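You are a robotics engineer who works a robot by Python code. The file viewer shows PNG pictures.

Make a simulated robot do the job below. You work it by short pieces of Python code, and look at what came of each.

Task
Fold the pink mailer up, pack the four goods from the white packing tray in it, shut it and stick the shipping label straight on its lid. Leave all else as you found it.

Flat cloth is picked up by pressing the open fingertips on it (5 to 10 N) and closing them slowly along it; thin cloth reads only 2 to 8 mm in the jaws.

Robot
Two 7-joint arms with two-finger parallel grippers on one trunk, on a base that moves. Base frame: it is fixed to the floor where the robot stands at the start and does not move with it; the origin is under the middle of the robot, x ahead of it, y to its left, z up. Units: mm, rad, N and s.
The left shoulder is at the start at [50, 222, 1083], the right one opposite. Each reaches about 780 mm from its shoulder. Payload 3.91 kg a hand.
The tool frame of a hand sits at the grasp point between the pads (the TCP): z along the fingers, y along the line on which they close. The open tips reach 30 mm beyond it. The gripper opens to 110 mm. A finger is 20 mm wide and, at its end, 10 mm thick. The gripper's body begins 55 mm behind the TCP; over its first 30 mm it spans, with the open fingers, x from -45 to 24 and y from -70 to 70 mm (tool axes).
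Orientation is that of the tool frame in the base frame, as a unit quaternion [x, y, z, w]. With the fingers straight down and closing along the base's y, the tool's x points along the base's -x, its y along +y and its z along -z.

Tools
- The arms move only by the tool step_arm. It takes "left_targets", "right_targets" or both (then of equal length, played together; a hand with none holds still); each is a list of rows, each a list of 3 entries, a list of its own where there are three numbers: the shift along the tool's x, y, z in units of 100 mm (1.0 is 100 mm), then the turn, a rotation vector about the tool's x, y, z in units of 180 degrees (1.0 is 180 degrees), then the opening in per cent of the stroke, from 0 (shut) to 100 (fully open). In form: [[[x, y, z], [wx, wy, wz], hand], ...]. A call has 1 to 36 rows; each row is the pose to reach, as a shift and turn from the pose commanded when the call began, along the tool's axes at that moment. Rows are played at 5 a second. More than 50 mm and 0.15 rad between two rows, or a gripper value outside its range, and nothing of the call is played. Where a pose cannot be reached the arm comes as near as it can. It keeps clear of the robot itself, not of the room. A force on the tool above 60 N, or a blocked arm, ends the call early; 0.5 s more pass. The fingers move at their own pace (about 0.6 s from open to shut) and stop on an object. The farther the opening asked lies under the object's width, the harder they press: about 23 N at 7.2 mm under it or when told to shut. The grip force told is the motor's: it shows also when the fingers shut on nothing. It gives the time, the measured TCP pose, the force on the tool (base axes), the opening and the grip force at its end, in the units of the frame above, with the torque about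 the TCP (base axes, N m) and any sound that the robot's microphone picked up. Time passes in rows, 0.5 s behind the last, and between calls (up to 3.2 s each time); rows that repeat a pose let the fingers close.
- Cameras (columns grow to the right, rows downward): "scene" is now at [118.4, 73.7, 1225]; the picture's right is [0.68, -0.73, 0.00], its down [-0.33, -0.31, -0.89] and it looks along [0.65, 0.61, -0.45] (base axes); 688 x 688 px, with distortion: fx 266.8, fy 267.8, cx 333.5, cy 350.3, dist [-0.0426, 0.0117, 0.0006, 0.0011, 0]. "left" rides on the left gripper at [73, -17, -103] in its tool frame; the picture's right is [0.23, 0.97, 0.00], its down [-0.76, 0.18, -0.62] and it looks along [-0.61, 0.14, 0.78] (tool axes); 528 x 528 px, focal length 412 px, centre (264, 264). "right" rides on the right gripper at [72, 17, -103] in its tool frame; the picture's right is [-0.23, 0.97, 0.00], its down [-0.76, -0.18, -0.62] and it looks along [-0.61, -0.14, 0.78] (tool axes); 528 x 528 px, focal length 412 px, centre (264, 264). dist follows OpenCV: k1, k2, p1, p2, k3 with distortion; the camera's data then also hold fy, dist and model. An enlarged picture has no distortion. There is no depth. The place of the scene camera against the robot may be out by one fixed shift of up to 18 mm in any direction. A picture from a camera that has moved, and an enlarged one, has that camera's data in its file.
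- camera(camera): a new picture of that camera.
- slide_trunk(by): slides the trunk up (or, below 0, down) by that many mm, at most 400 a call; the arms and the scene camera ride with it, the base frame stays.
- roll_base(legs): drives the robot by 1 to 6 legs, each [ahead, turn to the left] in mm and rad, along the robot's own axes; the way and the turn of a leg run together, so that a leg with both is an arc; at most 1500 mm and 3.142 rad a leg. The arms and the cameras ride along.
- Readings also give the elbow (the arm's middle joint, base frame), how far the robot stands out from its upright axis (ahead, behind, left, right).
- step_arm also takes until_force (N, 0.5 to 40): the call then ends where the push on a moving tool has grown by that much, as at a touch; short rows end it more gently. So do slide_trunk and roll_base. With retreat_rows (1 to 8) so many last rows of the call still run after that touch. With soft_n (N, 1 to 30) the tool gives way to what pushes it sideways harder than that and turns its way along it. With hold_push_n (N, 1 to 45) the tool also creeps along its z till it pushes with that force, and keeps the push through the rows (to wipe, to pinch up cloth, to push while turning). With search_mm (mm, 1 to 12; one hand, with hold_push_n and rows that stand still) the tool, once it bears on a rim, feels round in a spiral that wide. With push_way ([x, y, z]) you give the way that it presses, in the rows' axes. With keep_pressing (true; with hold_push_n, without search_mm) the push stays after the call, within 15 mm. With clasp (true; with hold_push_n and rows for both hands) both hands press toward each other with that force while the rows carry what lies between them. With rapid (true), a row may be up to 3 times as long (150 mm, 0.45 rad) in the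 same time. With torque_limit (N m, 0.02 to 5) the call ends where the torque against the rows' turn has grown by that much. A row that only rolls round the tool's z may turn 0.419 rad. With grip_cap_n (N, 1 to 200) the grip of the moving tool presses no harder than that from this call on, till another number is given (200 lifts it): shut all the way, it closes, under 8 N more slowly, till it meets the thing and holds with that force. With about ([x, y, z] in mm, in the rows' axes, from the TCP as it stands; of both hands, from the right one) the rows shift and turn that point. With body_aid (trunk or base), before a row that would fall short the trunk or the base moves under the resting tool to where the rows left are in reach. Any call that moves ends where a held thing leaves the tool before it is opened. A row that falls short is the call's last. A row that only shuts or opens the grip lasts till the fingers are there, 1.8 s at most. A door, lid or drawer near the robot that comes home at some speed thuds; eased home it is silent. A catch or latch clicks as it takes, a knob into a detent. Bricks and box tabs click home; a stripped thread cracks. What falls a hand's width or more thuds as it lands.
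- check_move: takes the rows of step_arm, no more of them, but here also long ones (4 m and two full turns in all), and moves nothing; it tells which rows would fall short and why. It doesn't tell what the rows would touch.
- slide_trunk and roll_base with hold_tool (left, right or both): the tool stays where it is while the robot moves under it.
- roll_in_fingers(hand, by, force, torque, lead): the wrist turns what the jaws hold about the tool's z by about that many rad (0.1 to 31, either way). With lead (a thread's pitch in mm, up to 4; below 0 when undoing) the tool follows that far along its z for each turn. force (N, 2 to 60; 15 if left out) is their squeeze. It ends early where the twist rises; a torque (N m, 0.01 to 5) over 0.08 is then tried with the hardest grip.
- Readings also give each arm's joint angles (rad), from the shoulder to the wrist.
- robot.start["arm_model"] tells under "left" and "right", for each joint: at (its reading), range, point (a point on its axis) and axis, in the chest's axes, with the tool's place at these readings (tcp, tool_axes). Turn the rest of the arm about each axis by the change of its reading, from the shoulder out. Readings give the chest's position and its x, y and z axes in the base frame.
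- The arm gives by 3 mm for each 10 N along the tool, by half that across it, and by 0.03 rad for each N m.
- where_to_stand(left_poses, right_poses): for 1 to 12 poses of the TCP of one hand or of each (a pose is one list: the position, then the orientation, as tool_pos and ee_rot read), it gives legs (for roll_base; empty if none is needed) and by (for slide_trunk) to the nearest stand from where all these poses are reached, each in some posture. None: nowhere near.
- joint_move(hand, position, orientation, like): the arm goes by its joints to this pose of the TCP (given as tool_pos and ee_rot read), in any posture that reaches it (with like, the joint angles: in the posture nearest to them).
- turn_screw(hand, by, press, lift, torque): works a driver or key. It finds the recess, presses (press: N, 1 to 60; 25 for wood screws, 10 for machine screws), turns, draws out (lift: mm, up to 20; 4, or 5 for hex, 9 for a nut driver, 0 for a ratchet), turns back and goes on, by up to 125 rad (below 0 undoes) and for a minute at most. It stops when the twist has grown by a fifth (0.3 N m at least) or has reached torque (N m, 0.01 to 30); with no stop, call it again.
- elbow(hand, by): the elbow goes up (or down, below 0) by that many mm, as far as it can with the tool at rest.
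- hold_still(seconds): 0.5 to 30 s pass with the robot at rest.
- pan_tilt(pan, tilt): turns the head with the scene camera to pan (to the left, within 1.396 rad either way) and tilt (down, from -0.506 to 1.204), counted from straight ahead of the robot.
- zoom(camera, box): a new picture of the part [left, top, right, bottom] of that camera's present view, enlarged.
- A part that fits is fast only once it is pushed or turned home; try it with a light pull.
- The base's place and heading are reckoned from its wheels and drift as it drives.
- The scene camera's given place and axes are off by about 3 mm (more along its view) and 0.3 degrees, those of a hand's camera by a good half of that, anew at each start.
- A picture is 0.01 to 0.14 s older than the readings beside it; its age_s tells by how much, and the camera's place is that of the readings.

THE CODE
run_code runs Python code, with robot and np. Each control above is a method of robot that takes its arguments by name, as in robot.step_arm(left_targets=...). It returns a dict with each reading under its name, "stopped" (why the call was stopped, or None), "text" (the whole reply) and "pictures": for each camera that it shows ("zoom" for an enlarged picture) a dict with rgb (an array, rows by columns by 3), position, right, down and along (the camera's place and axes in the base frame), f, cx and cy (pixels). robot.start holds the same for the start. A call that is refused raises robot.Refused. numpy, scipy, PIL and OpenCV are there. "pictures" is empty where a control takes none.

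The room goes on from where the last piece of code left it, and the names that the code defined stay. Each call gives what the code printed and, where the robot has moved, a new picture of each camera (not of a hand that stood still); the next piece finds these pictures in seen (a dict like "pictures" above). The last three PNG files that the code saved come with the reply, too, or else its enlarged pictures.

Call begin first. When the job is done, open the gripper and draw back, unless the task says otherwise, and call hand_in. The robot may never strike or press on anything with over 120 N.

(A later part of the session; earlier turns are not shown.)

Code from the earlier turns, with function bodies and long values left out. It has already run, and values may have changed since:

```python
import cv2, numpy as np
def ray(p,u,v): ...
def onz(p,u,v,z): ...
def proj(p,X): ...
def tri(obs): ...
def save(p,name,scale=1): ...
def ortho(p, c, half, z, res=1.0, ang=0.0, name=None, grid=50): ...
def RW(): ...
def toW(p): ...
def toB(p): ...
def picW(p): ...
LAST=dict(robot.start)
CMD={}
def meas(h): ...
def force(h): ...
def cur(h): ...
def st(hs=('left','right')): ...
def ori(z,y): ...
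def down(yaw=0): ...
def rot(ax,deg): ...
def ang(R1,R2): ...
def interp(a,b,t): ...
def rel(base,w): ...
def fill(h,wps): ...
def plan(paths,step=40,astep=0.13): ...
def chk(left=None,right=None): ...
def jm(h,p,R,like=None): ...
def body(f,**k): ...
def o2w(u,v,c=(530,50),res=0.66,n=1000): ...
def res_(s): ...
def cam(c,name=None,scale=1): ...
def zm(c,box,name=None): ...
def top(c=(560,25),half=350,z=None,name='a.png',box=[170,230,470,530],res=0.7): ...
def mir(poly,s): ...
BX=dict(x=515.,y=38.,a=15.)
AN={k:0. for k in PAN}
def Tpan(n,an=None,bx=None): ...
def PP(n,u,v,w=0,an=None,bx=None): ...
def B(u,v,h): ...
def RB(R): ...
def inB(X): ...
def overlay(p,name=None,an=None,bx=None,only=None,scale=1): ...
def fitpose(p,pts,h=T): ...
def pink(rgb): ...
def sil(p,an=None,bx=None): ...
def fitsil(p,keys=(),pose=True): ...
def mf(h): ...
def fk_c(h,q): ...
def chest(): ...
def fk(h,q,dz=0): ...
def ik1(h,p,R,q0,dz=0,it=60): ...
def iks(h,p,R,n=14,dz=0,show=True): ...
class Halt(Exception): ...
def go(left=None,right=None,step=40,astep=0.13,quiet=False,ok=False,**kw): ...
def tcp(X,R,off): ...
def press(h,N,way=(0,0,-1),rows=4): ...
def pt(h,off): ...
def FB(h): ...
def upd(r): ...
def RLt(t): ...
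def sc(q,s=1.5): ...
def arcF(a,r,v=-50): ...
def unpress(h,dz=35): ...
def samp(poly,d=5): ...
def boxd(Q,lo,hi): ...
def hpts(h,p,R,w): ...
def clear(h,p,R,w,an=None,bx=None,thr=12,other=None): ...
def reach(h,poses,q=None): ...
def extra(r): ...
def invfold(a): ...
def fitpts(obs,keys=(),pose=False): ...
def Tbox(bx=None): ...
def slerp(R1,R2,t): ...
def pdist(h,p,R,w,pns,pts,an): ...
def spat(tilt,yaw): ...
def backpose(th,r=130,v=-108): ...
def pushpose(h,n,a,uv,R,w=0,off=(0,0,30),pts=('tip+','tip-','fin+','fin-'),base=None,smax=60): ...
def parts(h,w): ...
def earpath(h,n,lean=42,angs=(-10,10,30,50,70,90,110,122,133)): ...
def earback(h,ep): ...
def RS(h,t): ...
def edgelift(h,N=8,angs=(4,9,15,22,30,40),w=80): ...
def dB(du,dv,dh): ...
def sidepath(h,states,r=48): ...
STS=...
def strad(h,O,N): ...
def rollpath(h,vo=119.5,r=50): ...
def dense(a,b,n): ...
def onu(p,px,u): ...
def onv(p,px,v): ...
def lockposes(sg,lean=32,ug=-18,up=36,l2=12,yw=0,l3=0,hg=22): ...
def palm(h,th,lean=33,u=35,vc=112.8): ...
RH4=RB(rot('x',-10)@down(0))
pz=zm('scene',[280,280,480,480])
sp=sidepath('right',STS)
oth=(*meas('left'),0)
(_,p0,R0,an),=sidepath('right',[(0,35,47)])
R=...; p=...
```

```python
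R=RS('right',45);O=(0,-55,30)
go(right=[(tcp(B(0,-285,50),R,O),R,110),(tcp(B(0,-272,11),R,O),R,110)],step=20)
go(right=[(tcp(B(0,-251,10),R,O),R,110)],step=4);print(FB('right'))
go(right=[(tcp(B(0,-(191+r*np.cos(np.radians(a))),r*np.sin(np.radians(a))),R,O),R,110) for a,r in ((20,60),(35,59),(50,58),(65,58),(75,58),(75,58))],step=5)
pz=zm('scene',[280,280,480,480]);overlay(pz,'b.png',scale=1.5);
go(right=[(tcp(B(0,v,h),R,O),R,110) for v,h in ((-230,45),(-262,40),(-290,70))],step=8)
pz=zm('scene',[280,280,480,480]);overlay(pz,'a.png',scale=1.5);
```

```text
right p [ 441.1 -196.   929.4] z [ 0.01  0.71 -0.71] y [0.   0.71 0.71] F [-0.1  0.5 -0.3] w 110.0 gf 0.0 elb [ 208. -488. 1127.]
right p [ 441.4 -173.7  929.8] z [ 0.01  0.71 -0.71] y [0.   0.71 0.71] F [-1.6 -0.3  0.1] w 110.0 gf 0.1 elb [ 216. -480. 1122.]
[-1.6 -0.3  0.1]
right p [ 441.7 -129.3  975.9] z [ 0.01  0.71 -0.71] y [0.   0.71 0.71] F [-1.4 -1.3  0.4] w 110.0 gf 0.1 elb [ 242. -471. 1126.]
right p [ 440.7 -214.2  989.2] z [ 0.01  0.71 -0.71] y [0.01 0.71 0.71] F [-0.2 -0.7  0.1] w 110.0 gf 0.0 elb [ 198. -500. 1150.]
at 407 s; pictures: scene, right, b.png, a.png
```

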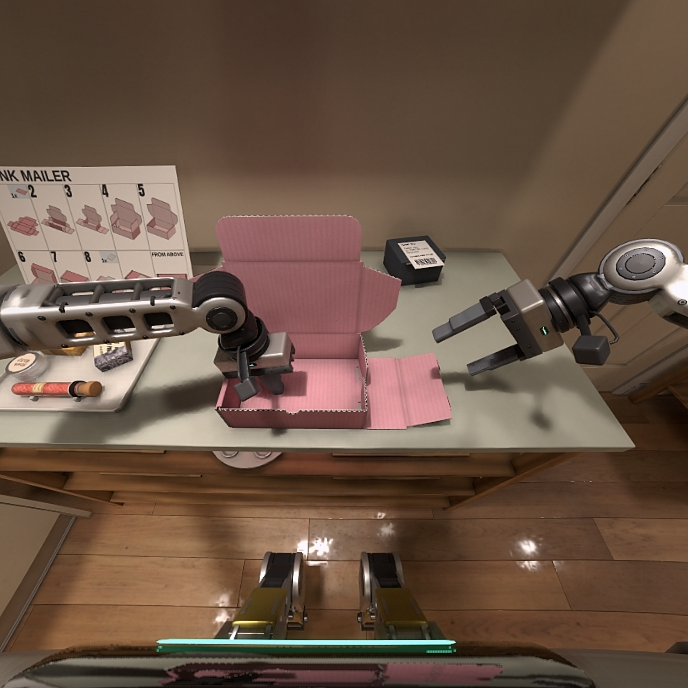

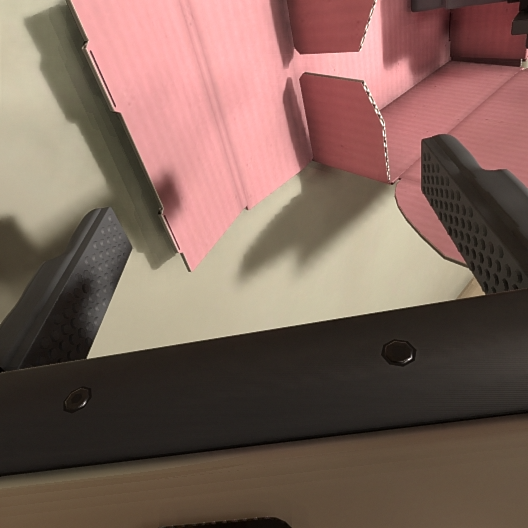

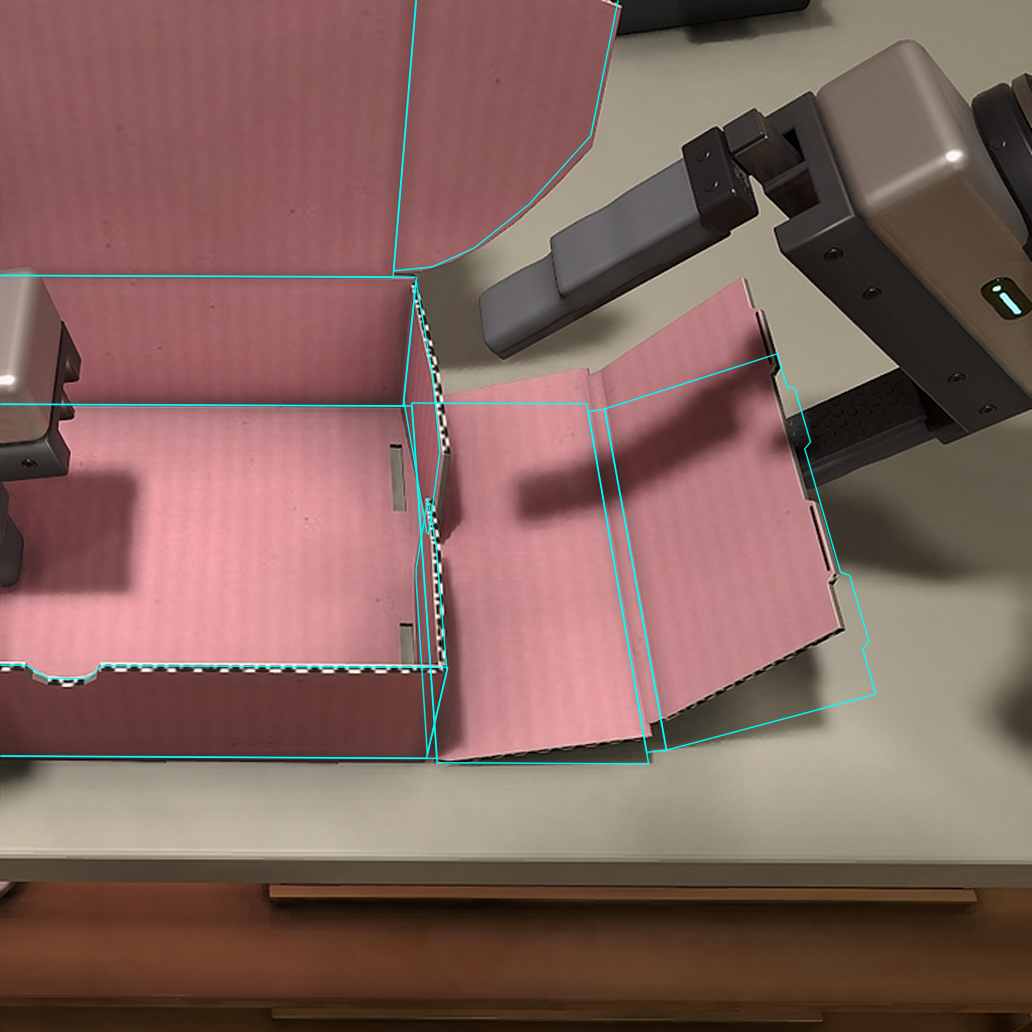

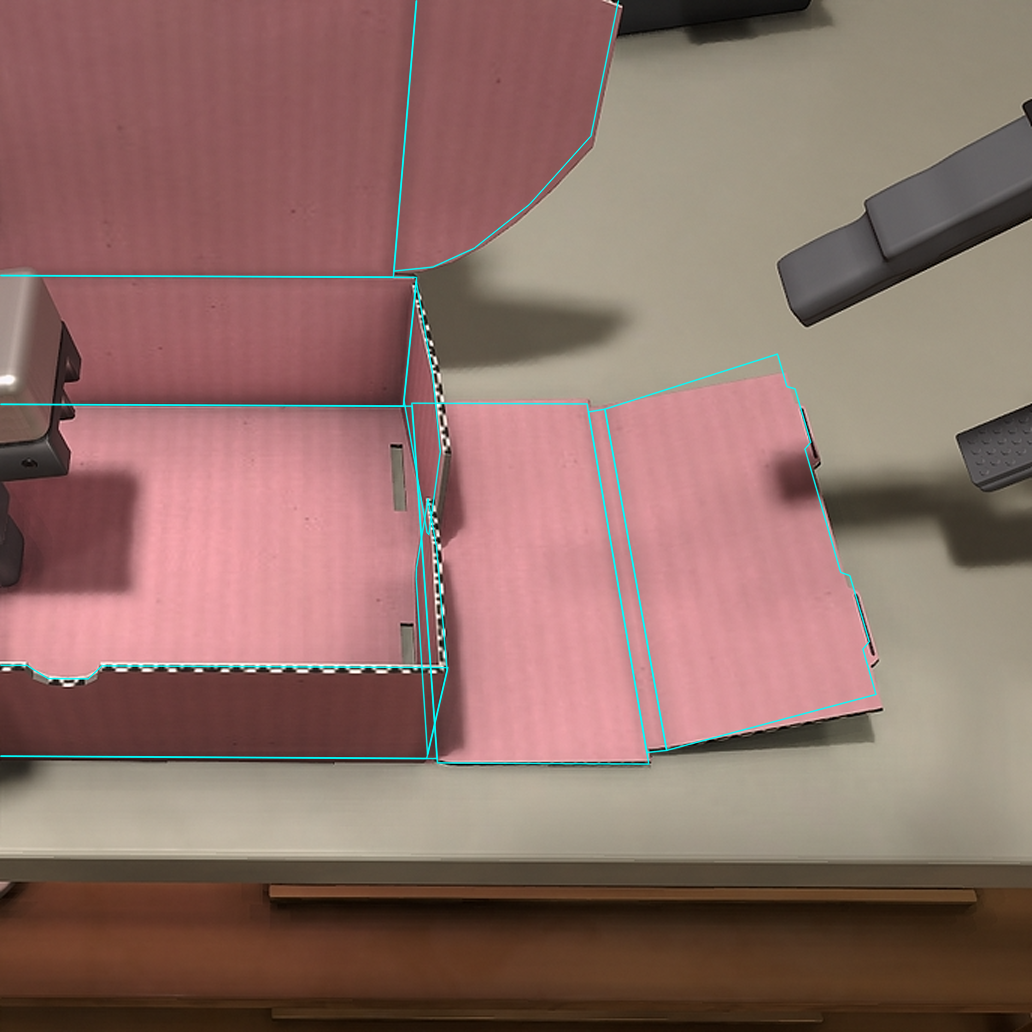

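```python
AN.update(SR=1,TR=10.5,IR=10.5)
R=RS('right',47);p0=tcp(B(0,-251,9.5),R,(0,0,30));print(clear('right',p0,R,0,thr=8))
go(right=[(p0+[0,-45,45],R,0),(p0+[0,-22,3],R,0)],step=15)
go(right=[(p0,R,0),(tcp(B(0,-243,17),R,(0,0,30)),R,0)],step=4)
go(right=[(p,R,0) for a,p,R,an in sp[:5]],step=7,astep=0.06)
pz=zm('scene',[270,250,480,460]);overlay(pz,'a.png',an=sp[4][3],scale=1.5);
```

```text
[(0.7, 'tip+', 'IR'), (2.2, 'tip-', 'table'), (4.5, 'fin+', 'IR')]
right p [ 441.7 -235.6  893.6] z [ 0.01  0.73 -0.68] y [0.01 0.68 0.73] F [-0.5  0.4  0.2] w 0.1 gf 17.8 elb [ 197. -490. 1124.]
right p [ 439.7 -206.9  897.6] z [ 0.01  0.73 -0.68] y [0.01 0.68 0.73] F [ 0.4 -0.2 -0.5] w 0.1 gf 17.7 elb [ 205. -488. 1119.]
right p [ 441.8 -121.5  992.8] z [ 0.01  0.72 -0.7 ] y [0.01 0.7  0.72] F [ 1.  -1.6  0.2] w 0.1 gf 18.0 elb [ 249. -473. 1132.]
at 416 s; pictures: scene, right, a.png
```

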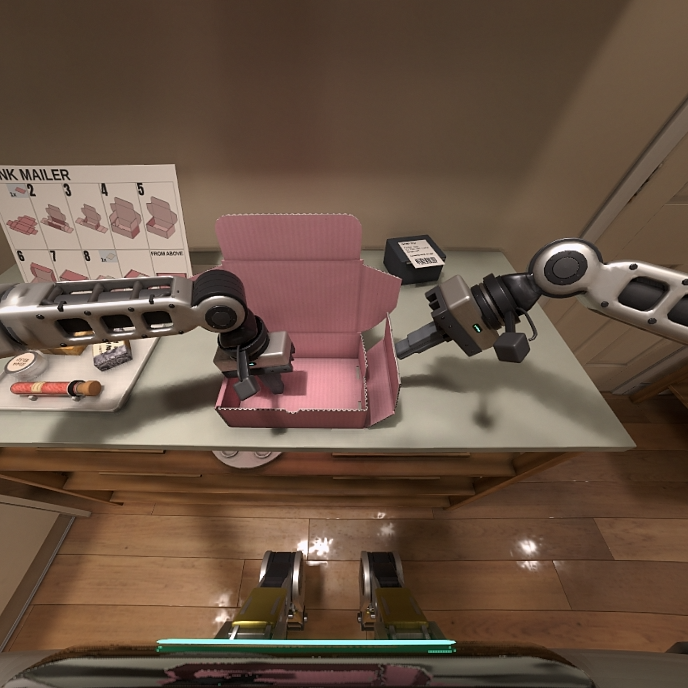

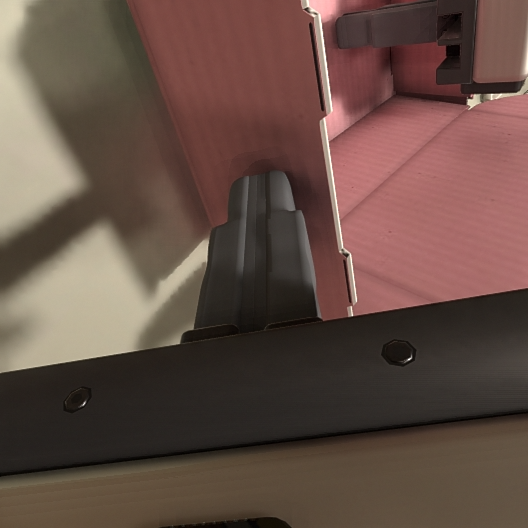

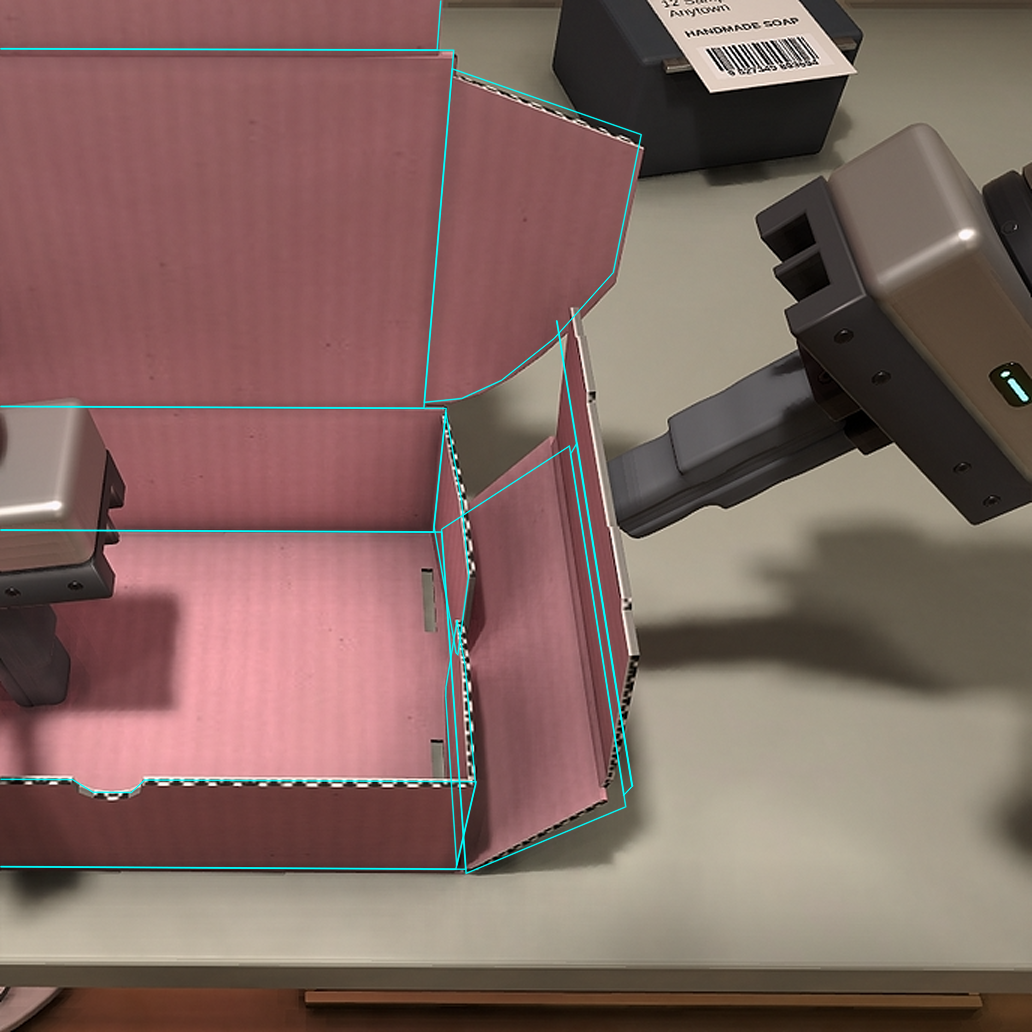

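```python
AN.update(B=87)
sp=sidepath('right',STS[:-1]+[(90,101,15),(90,110,12)])
go(right=[(p,R,0) for a,p,R,an in sp[5:]]+[(sp[-1][1],sp[-1][2],0)],step=7,astep=0.06)
pz=zm('scene',[270,250,480,460]);overlay(pz,'a.png',an=sp[-1][3],scale=1.5);
go(right=[(sp[i][1]+[0,0,dz],sp[i][2],0) for i,dz in ((10,0),(9,0),(8,3),(7,6),(6,10),(5,15),(4,25))]+[(sp[4][1]+[0,-50,50],sp[4][2],0)],step=10,astep=0.08)
AN.update(SR=60,TR=30,IR=30)
pz=zm('scene',[270,250,480,460]);overlay(pz,'b.png',scale=1.5);
```

```text
right p [443.  -11.1 956.9] z [ 0.01  0.21 -0.98] y [0.01 0.98 0.21] F [ 0.1 -0.3  3.1] w 0.1 gf 18.0 elb [ 377. -333. 1145.]
right p [ 440.8 -171.  1042.5] z [ 0.01  0.72 -0.7 ] y [0.01 0.7  0.72] F [-0.2 -0.  -0.2] w 0.1 gf 17.8 elb [ 217. -491. 1157.]
at 426 s; pictures: scene, right, a.png, b.png
```

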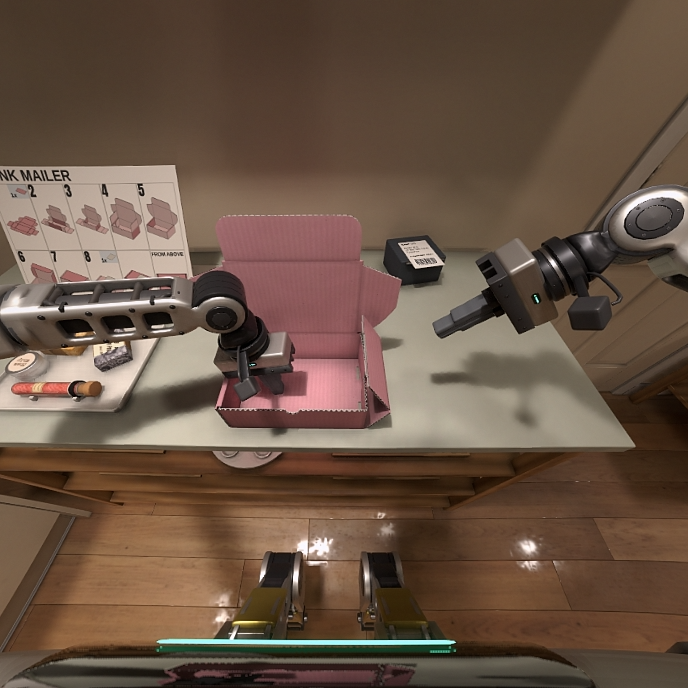

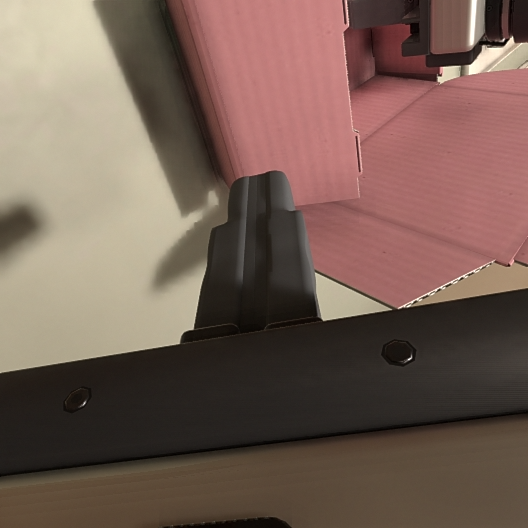

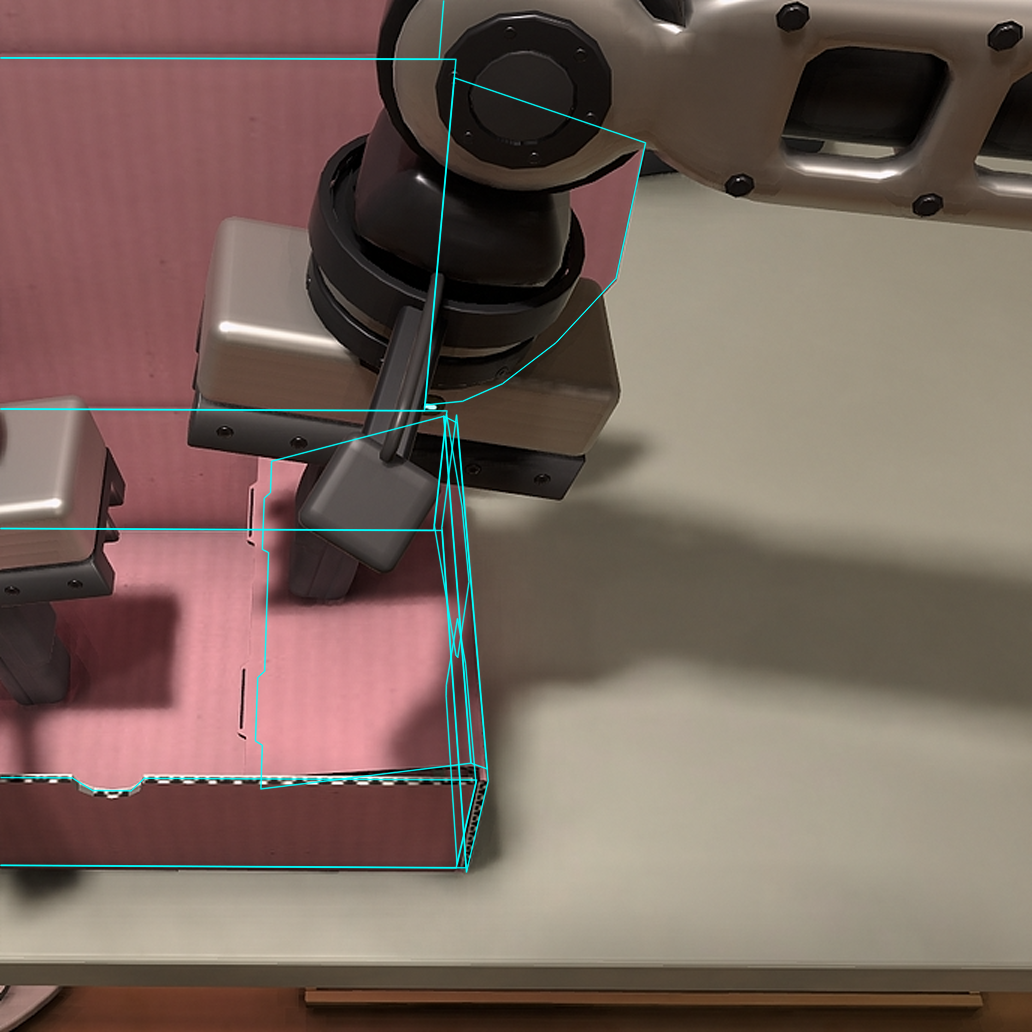

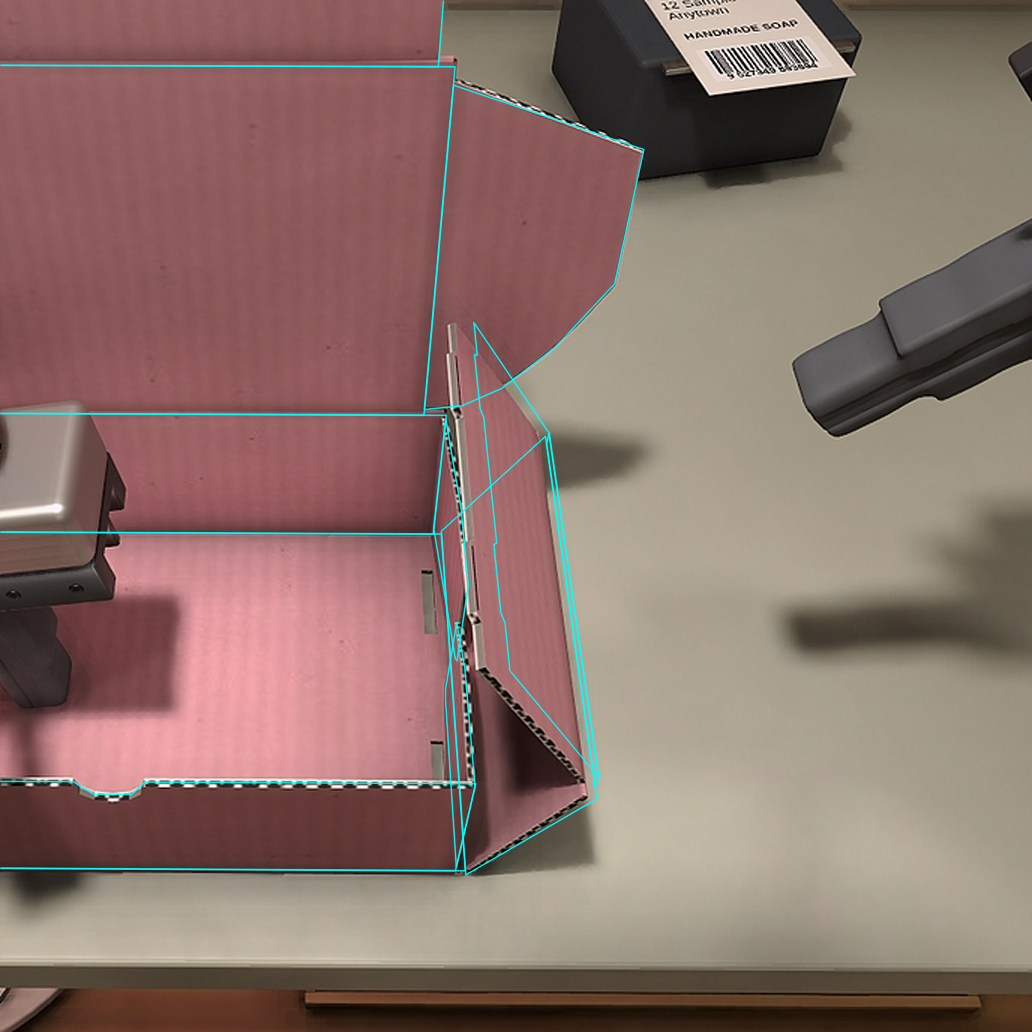

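```python
AN.update(SR=63,TR=32,IR=32)
rp=rollpath('right',vo=118);oth=(*meas('left'),0)
for an,p,R,w in rp:
    c=[c for c in clear('right',p,R,w,an,thr=6,other=oth) if c[2] not in('SR','TR','IR','eFR','eBR')]
    if c: print(c)
an,p,R,w=rp[0]
go(right=[(p+[0,-45,35],R,110),(p,R,110)],step=15)
go(right=[(p,R,w) for an,p,R,w in rp[1:5]],step=6)
go(right=dense(rp[4],rp[5],5)+dense(rp[5],rp[6],3)+dense(rp[6],rp[7],3)+dense(rp[7],rp[8],3))
pz=zm('scene',[270,250,480,460]);overlay(pz,'b.png',an=rp[8][0],scale=1.5);
```

```text
right p [ 442.6 -115.4  995.9] z [ 0.01  0.79 -0.61] y [0.   0.61 0.79] F [ 0.1 -0.6  0.3] w 110.0 gf 0.0 elb [ 242. -472. 1128.]
right p [441.5 -51.  978.2] z [ 0.01  0.79 -0.62] y [0.   0.62 0.79] F [ 0.2 -0.1 -0.1] w 110.0 gf 0.1 elb [ 278. -438. 1106.]
right p [443.2 -42.6 955.8] z [ 0.    0.39 -0.92] y [0.01 0.92 0.39] F [-0.2  0.5  1.6] w 62.2 gf 0.0 elb [ 342. -386. 1138.]
at 435 s; pictures: scene, right, b.png
```

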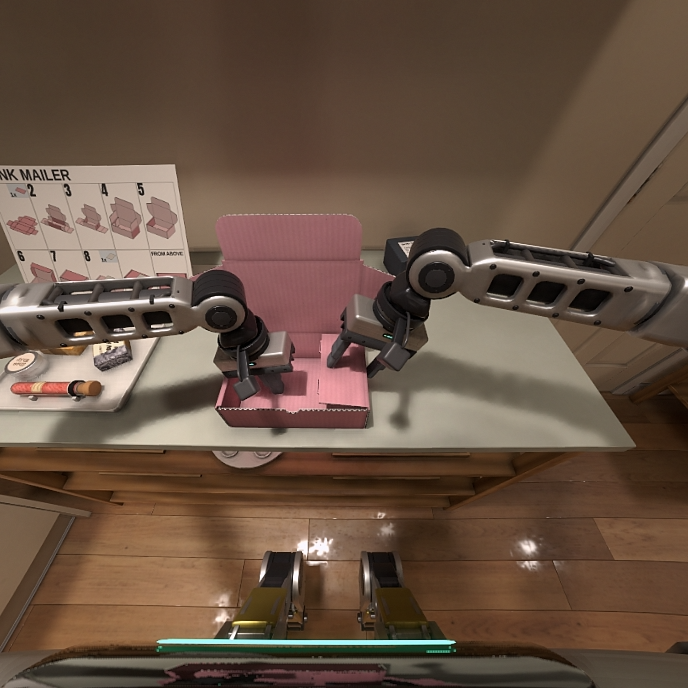

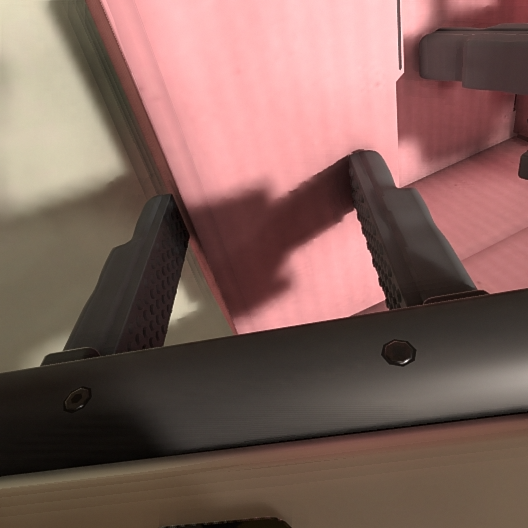

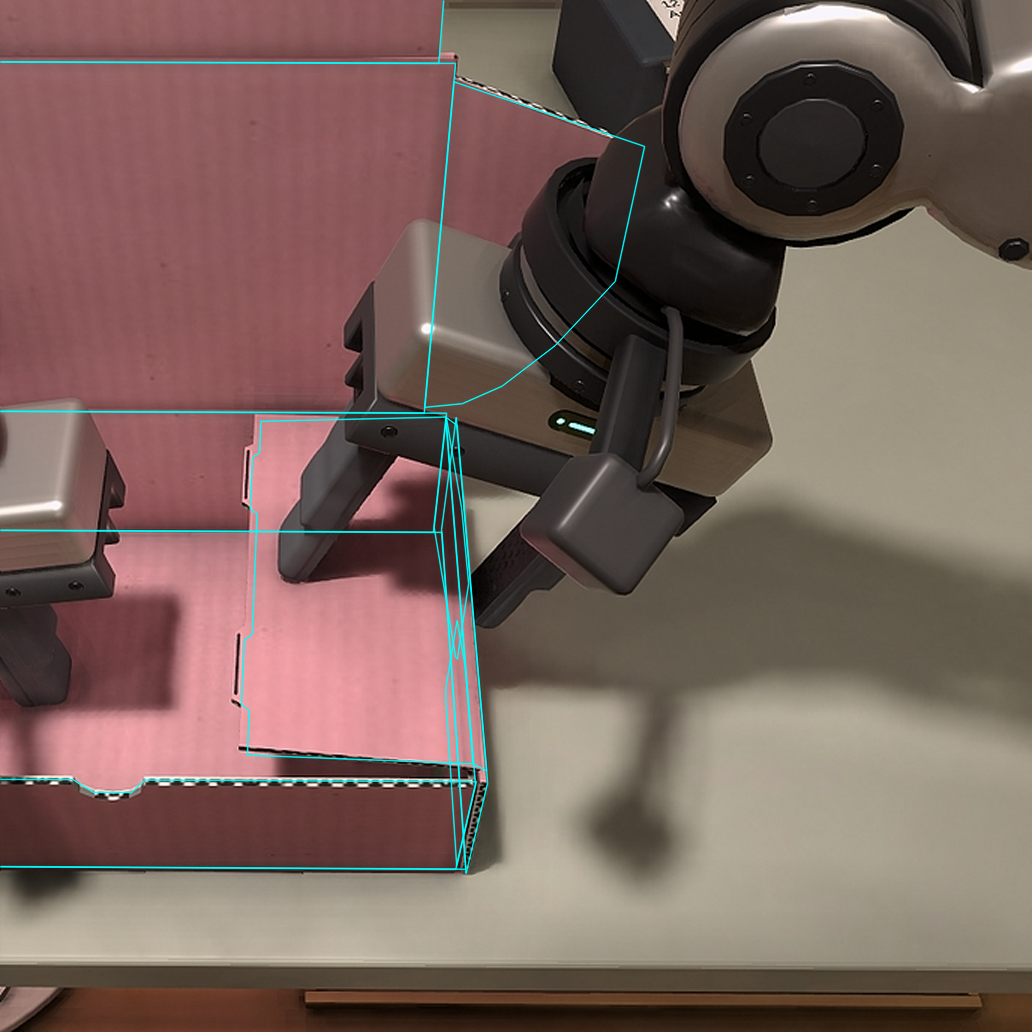

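```python
for i in (9,10,11,12,13):
    d=dense(rp[i-1],rp[i],3 if i<11 else 2)
    r=go(right=d+[d[-1]],quiet=True,ok=True);print(rp[i][0]['TR']*2,FB('right'),LAST['right_grip_width'],round(rp[i][3],1),LAST['right_gripper_force'])
    if np.linalg.norm(FB('right'))>15: raise Halt('force')
rp2=rollpath('right',vo=117.3)
for i in (14,15,16,17):
    d=[rp2[i][1:]]
    r=go(right=d*3,quiet=True,ok=True);print(rp2[i][0]['TR']*2,FB('right'),LAST['right_grip_width'],round(rp2[i][3],1),LAST['right_gripper_force'])
    if np.linalg.norm(FB('right'))>15: raise Halt('force')
pz=zm('scene',[320,350,410,440],'a.png');
```

```text
105.0 [-0.1 -0.2  1.2] 59.3 58.4 0.2
120.0 [ 0.4 -0.3  0.7] 54.3 53.4 1.8
130.0 [-0.3 -1.7  3.3] 47.4 48.7 0.8
  >> stopped in row 3 (right hand): the held thing left the tool; the commanded pose is now the measured one
140.0 [0.7 0.9 2. ] 46.2 42.9 0.7
150.0 [0.9 2.1 0.4] 36.6 36.0 1.4
158.0 [0.5 1.7 2. ] 29.9 29.3 0.4
165.0 [0.7 4.9 4.8] 25.2 23.6 2.3
172.0 [0.3 9.4 8.5] 22.4 17.7 13.3
180.0 [ 0.8 13.8  8.8] 22.1 10.8 21.4
Traceback (most recent call last):
  File "code90", line 10, in <module>
    if np.linalg.norm(FB('right'))>15: raise Halt('force')
                                       ^^^^^^^^^^^^^^^^^^^
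Halt: force
at 443 s; pictures: scene, right
```

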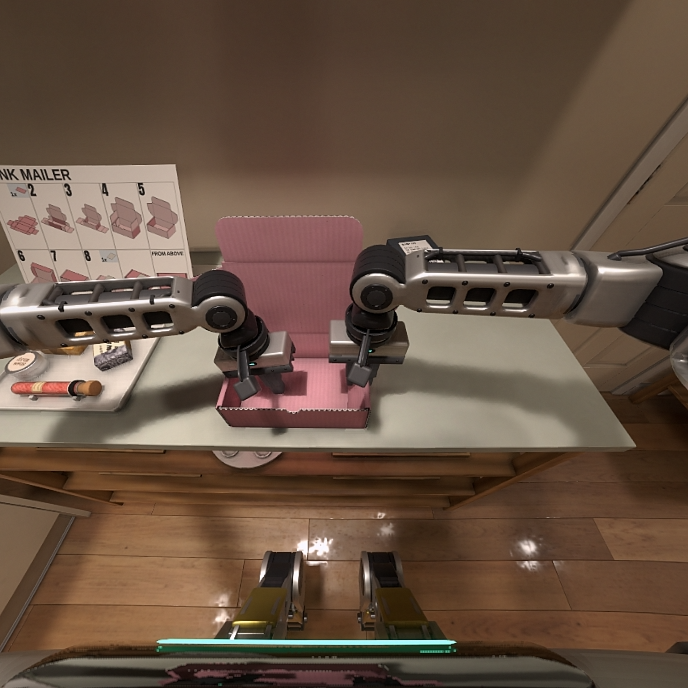

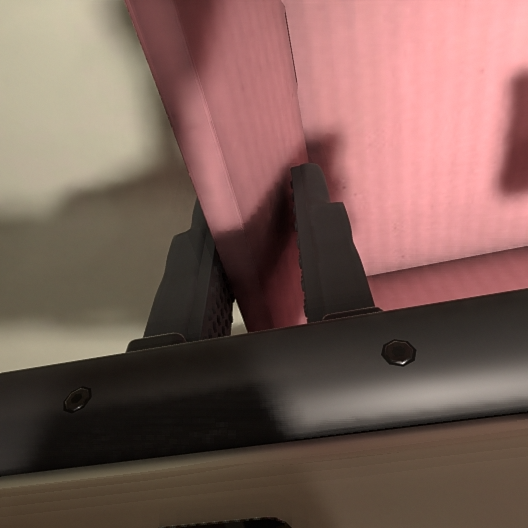

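```python
pz=zm('scene',[335,385,385,435],'a.png');zm('right',[120,0,360,240],'b.png');print(inB(pt('right',(0,0,30))),meas('right')[1][:,2])
```

```text
[  -0.144 -105.666   28.914] [-0.001  0.031 -1.   ]
at 443 s; pictures: a.png, b.png
```

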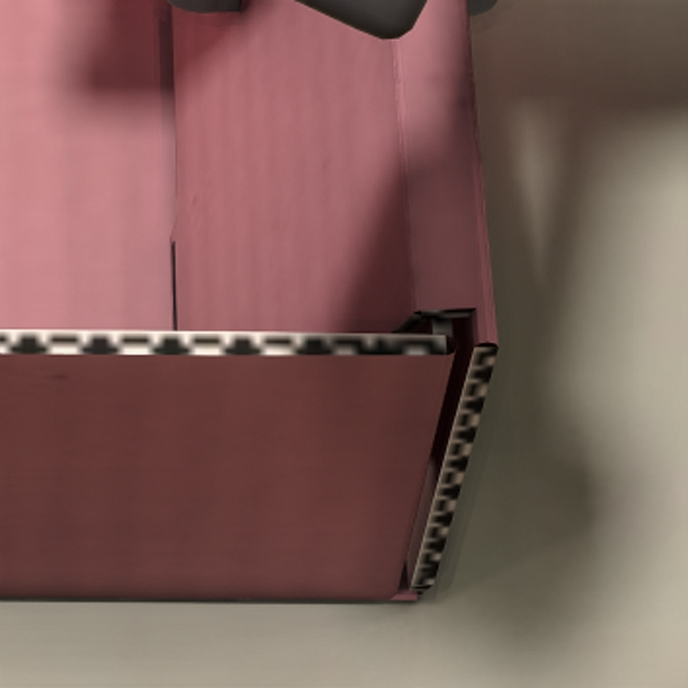

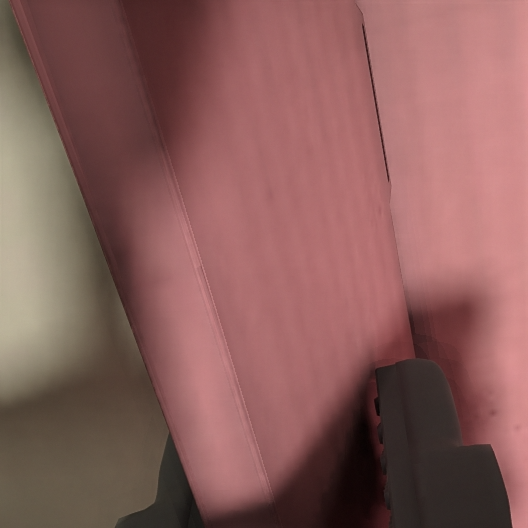

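```python
R=RS('right',0)
def sq(vc,th): return tcp(B(0,-vc,th),R,(0,0,30))
CMD['right']=(rp2[17][1],rp2[17][2])
go(right=[(sq(104,27),R,28),(sq(103,24),R,30),(sq(102,18),R,32),(sq(101.5,13),R,33),(sq(101.5,13),R,33)],ok=True);print(inB(pt('right',(0,0,30))))
CMD['right']=(sq(101.5,13),R)
for vc,th,w in ((105,14,25),(107.5,16,19),(110,17,13),(112,17,7)):
    r=go(right=[(sq(vc,th),R,w)]*3,quiet=True,ok=True);CMD['right']=(sq(vc,th),R);print(w,FB('right'),LAST['right_grip_width'],LAST['right_gripper_force'],inB(pt('right',(0,0,30))))
    if np.linalg.norm(FB('right'))>18 or 'click' in r['text']: break
pz=zm('scene',[335,385,385,435],'a.png');
```

```text
right p [441.5 -46.8 904.1] z [-0. -0. -1.] y [ 0.01  1.   -0.  ] F [0.1 1.1 1.5] w 33.4 gf 0.6 elb [ 378. -321. 1137.]
[   0.27  -104.023   13.8  ]
25 [ 0.5  6.5 -0. ] 27.3 7.2 [   0.263 -103.752   13.902]
19 [ 1.9  5.6 -2.7] 21.5 7.2 [  -0.144 -108.262   14.103]
13 [ 0.8  4.8 -1.6] 15.1 7.4 [   0.43  -109.667   15.802]
7 [ 0.9  3.1 -1.6] 9.1 7.4 [   0.55  -113.266   15.8  ]
at 448 s; pictures: scene, right, a.png
```

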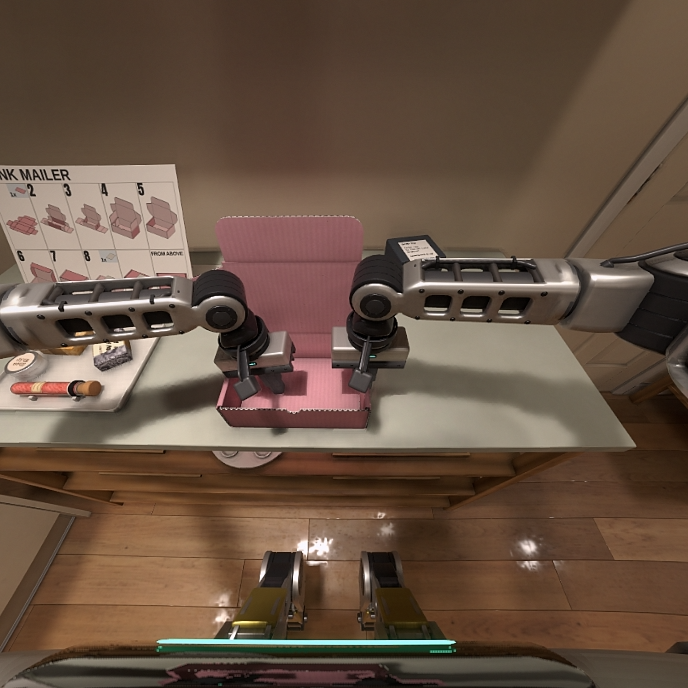

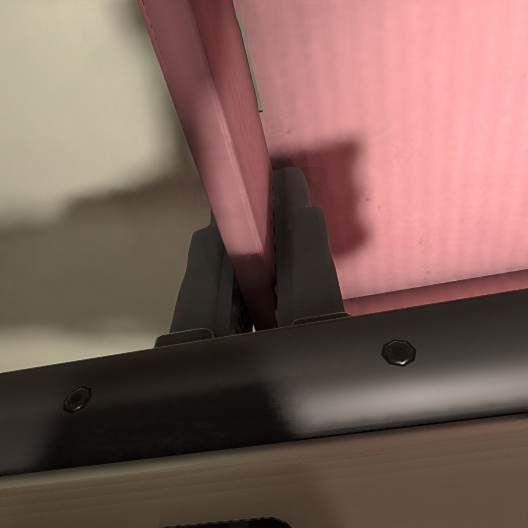

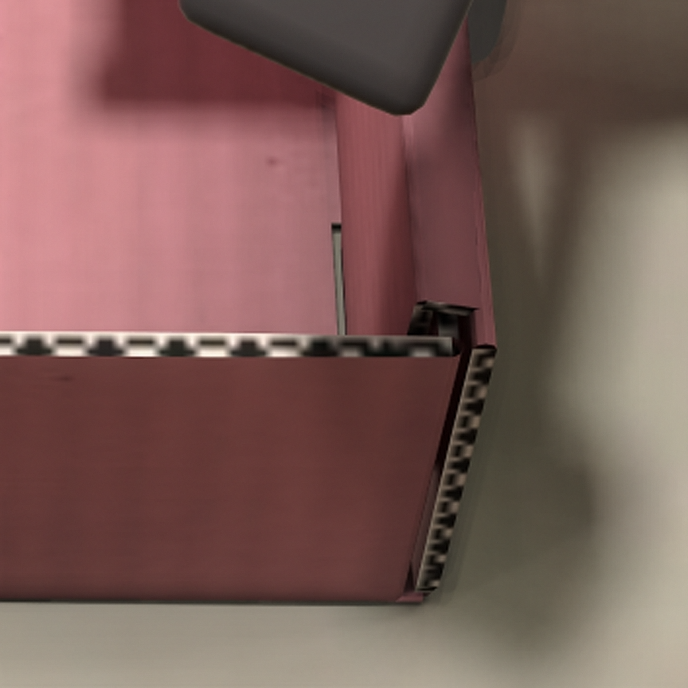

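```python
for vc,th,w in ((113,13,7),(113,9,4),(113,5,4)):
    r=go(right=[(sq(vc,th),R,w)]*3,quiet=True,ok=True,step=2);CMD['right']=(sq(vc,th),R);print(w,FB('right'),LAST['right_grip_width'],LAST['right_gripper_force'],inB(pt('right',(0,0,30))))
    if np.linalg.norm(FB('right'))>25 or 'click' in r['text']: break
pz=zm('scene',[335,385,385,435],'a.png');
```

```text
7 [-0.6  5.4  3.4] 9.2 7.3 [   0.237 -112.436   15.5  ]
  >> heard: click, click
4 [-1.1  2.8 13.5] 8.9 14.9 [   0.443 -112.344   15.3  ]
at 450 s; pictures: scene, a.png
```

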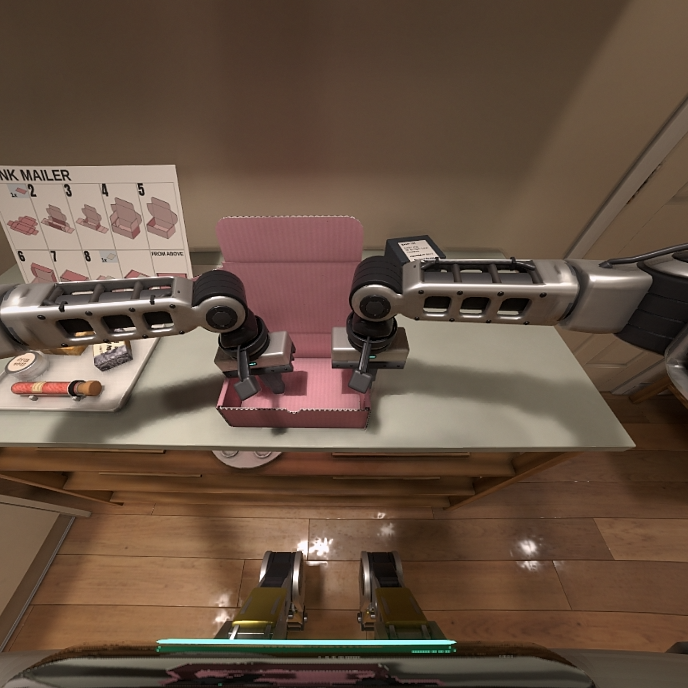

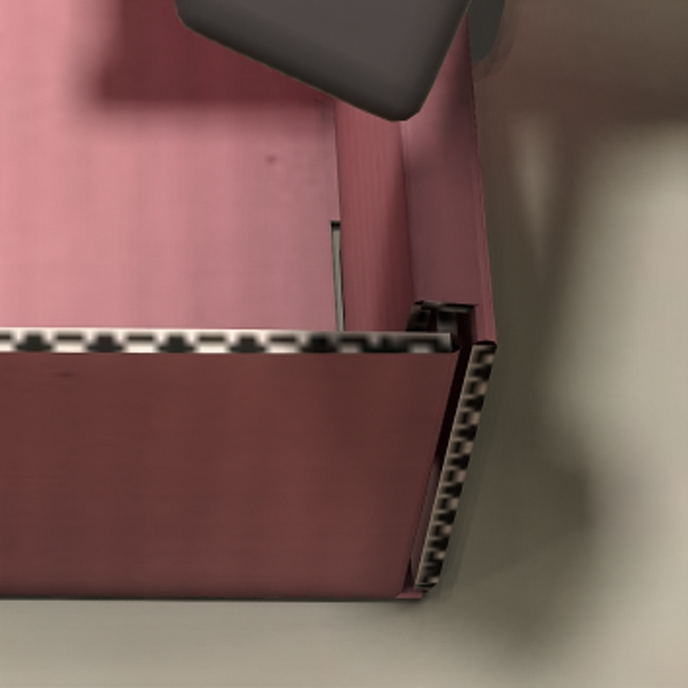

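```python
go(right=[(sq(113,14),R,4),(sq(113,15),R,26),(sq(113,15),R,26),(sq(113,15),R,26)],ok=True,quiet=True);CMD.pop('right',None)
go(right=[(sq(113,110),R,26),([440,-270,1040],down(0),26)],step=20)
unpress('left',35);p,R=cur('left');go(left=[(p+[0,0,100],R,0),([420,330,1080],down(0),110),([440,530,1060],down(0),110)])
AN.update(SR=90,TR=90,IR=90,eBR=90,eBL=90,eFL=90,B=88)
pz=zm('scene',[180,200,420,440],'a.png');overlay(pz,'b.png',scale=1.5)
pl1=cam('left')
```

```text
right p [ 439.6 -271.1 1039.1] z [ 0.01  0.   -1.  ] y [0. 1. 0.] F [-0.4 -0.  -0.5] w 26.2 gf 0.1 elb [ 247. -481. 1204.]
left p [ 437.6  532.7 1057.1] z [-0.   -0.01 -1.  ] y [ 0.01  1.   -0.01] F [ 0.7  0.1 -0.2] w 109.9 gf 0.1 elb [ 152.  520. 1203.]
at 459 s; pictures: scene, right, left, a.png, b.png
```

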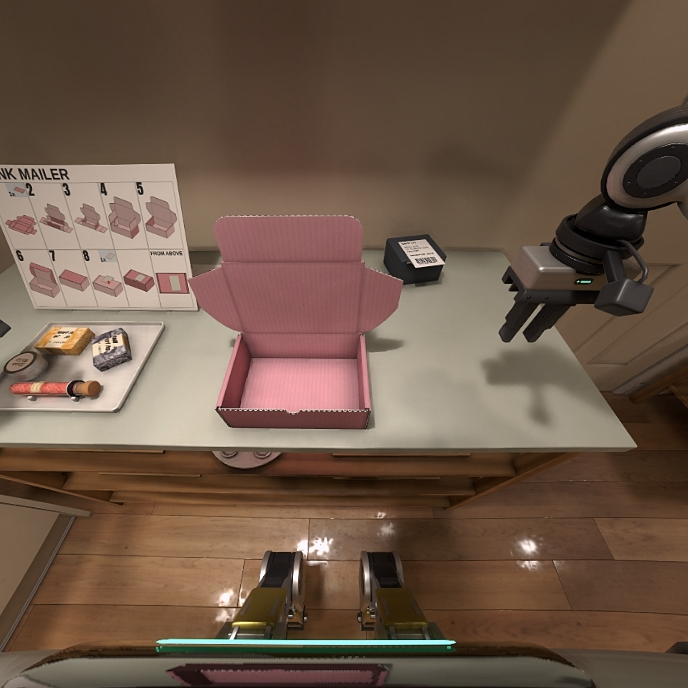

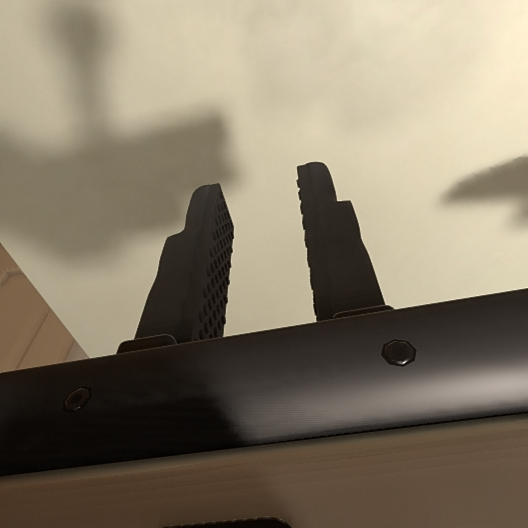

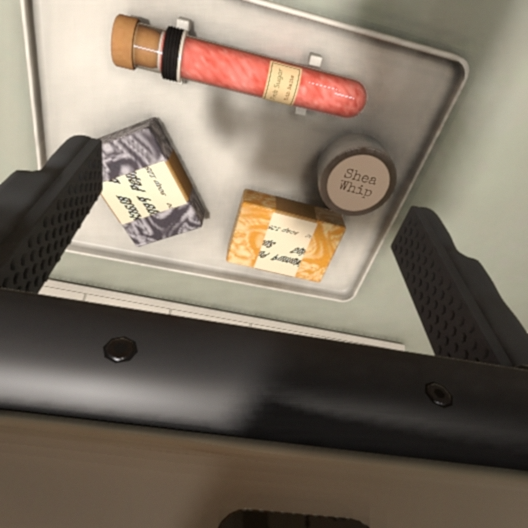

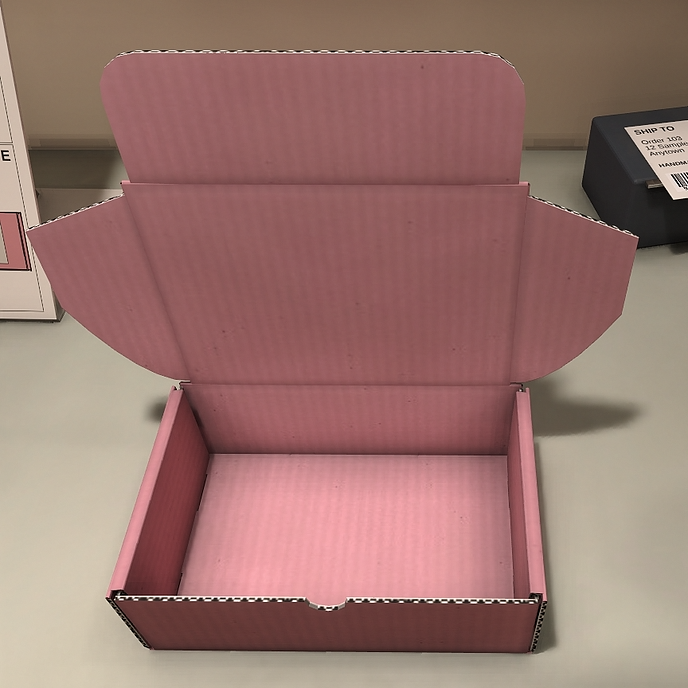

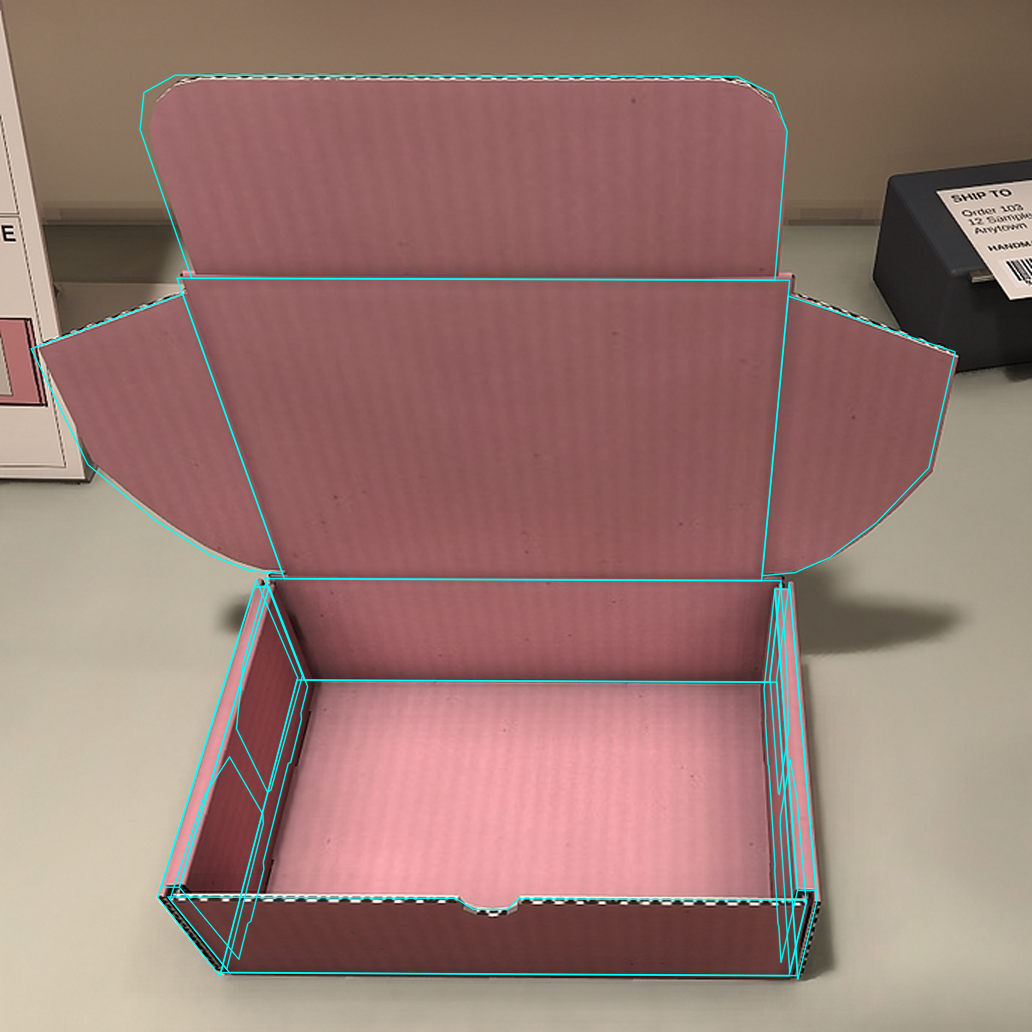

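```python
BX['y']-=1.0
g1=zm('left',[80,0,420,340],'a.png')
go(left=[([370,470,1060],rot('y',-20)@down(0),110)])
g2=cam('left');g2=zm('left',[100,20,500,420],'b.png')
g3=zm('scene',[0,305,140,445],'c.png')
```

```text
left p [ 369.2  474.6 1057.1] z [ 0.35 -0.   -0.94] y [0. 1. 0.] F [ 0.9  0.5 -0.5] w 109.9 gf 0.0 elb [  17.  509. 1203.]
at 460 s; pictures: scene, left, a.png, b.png, c.png
```

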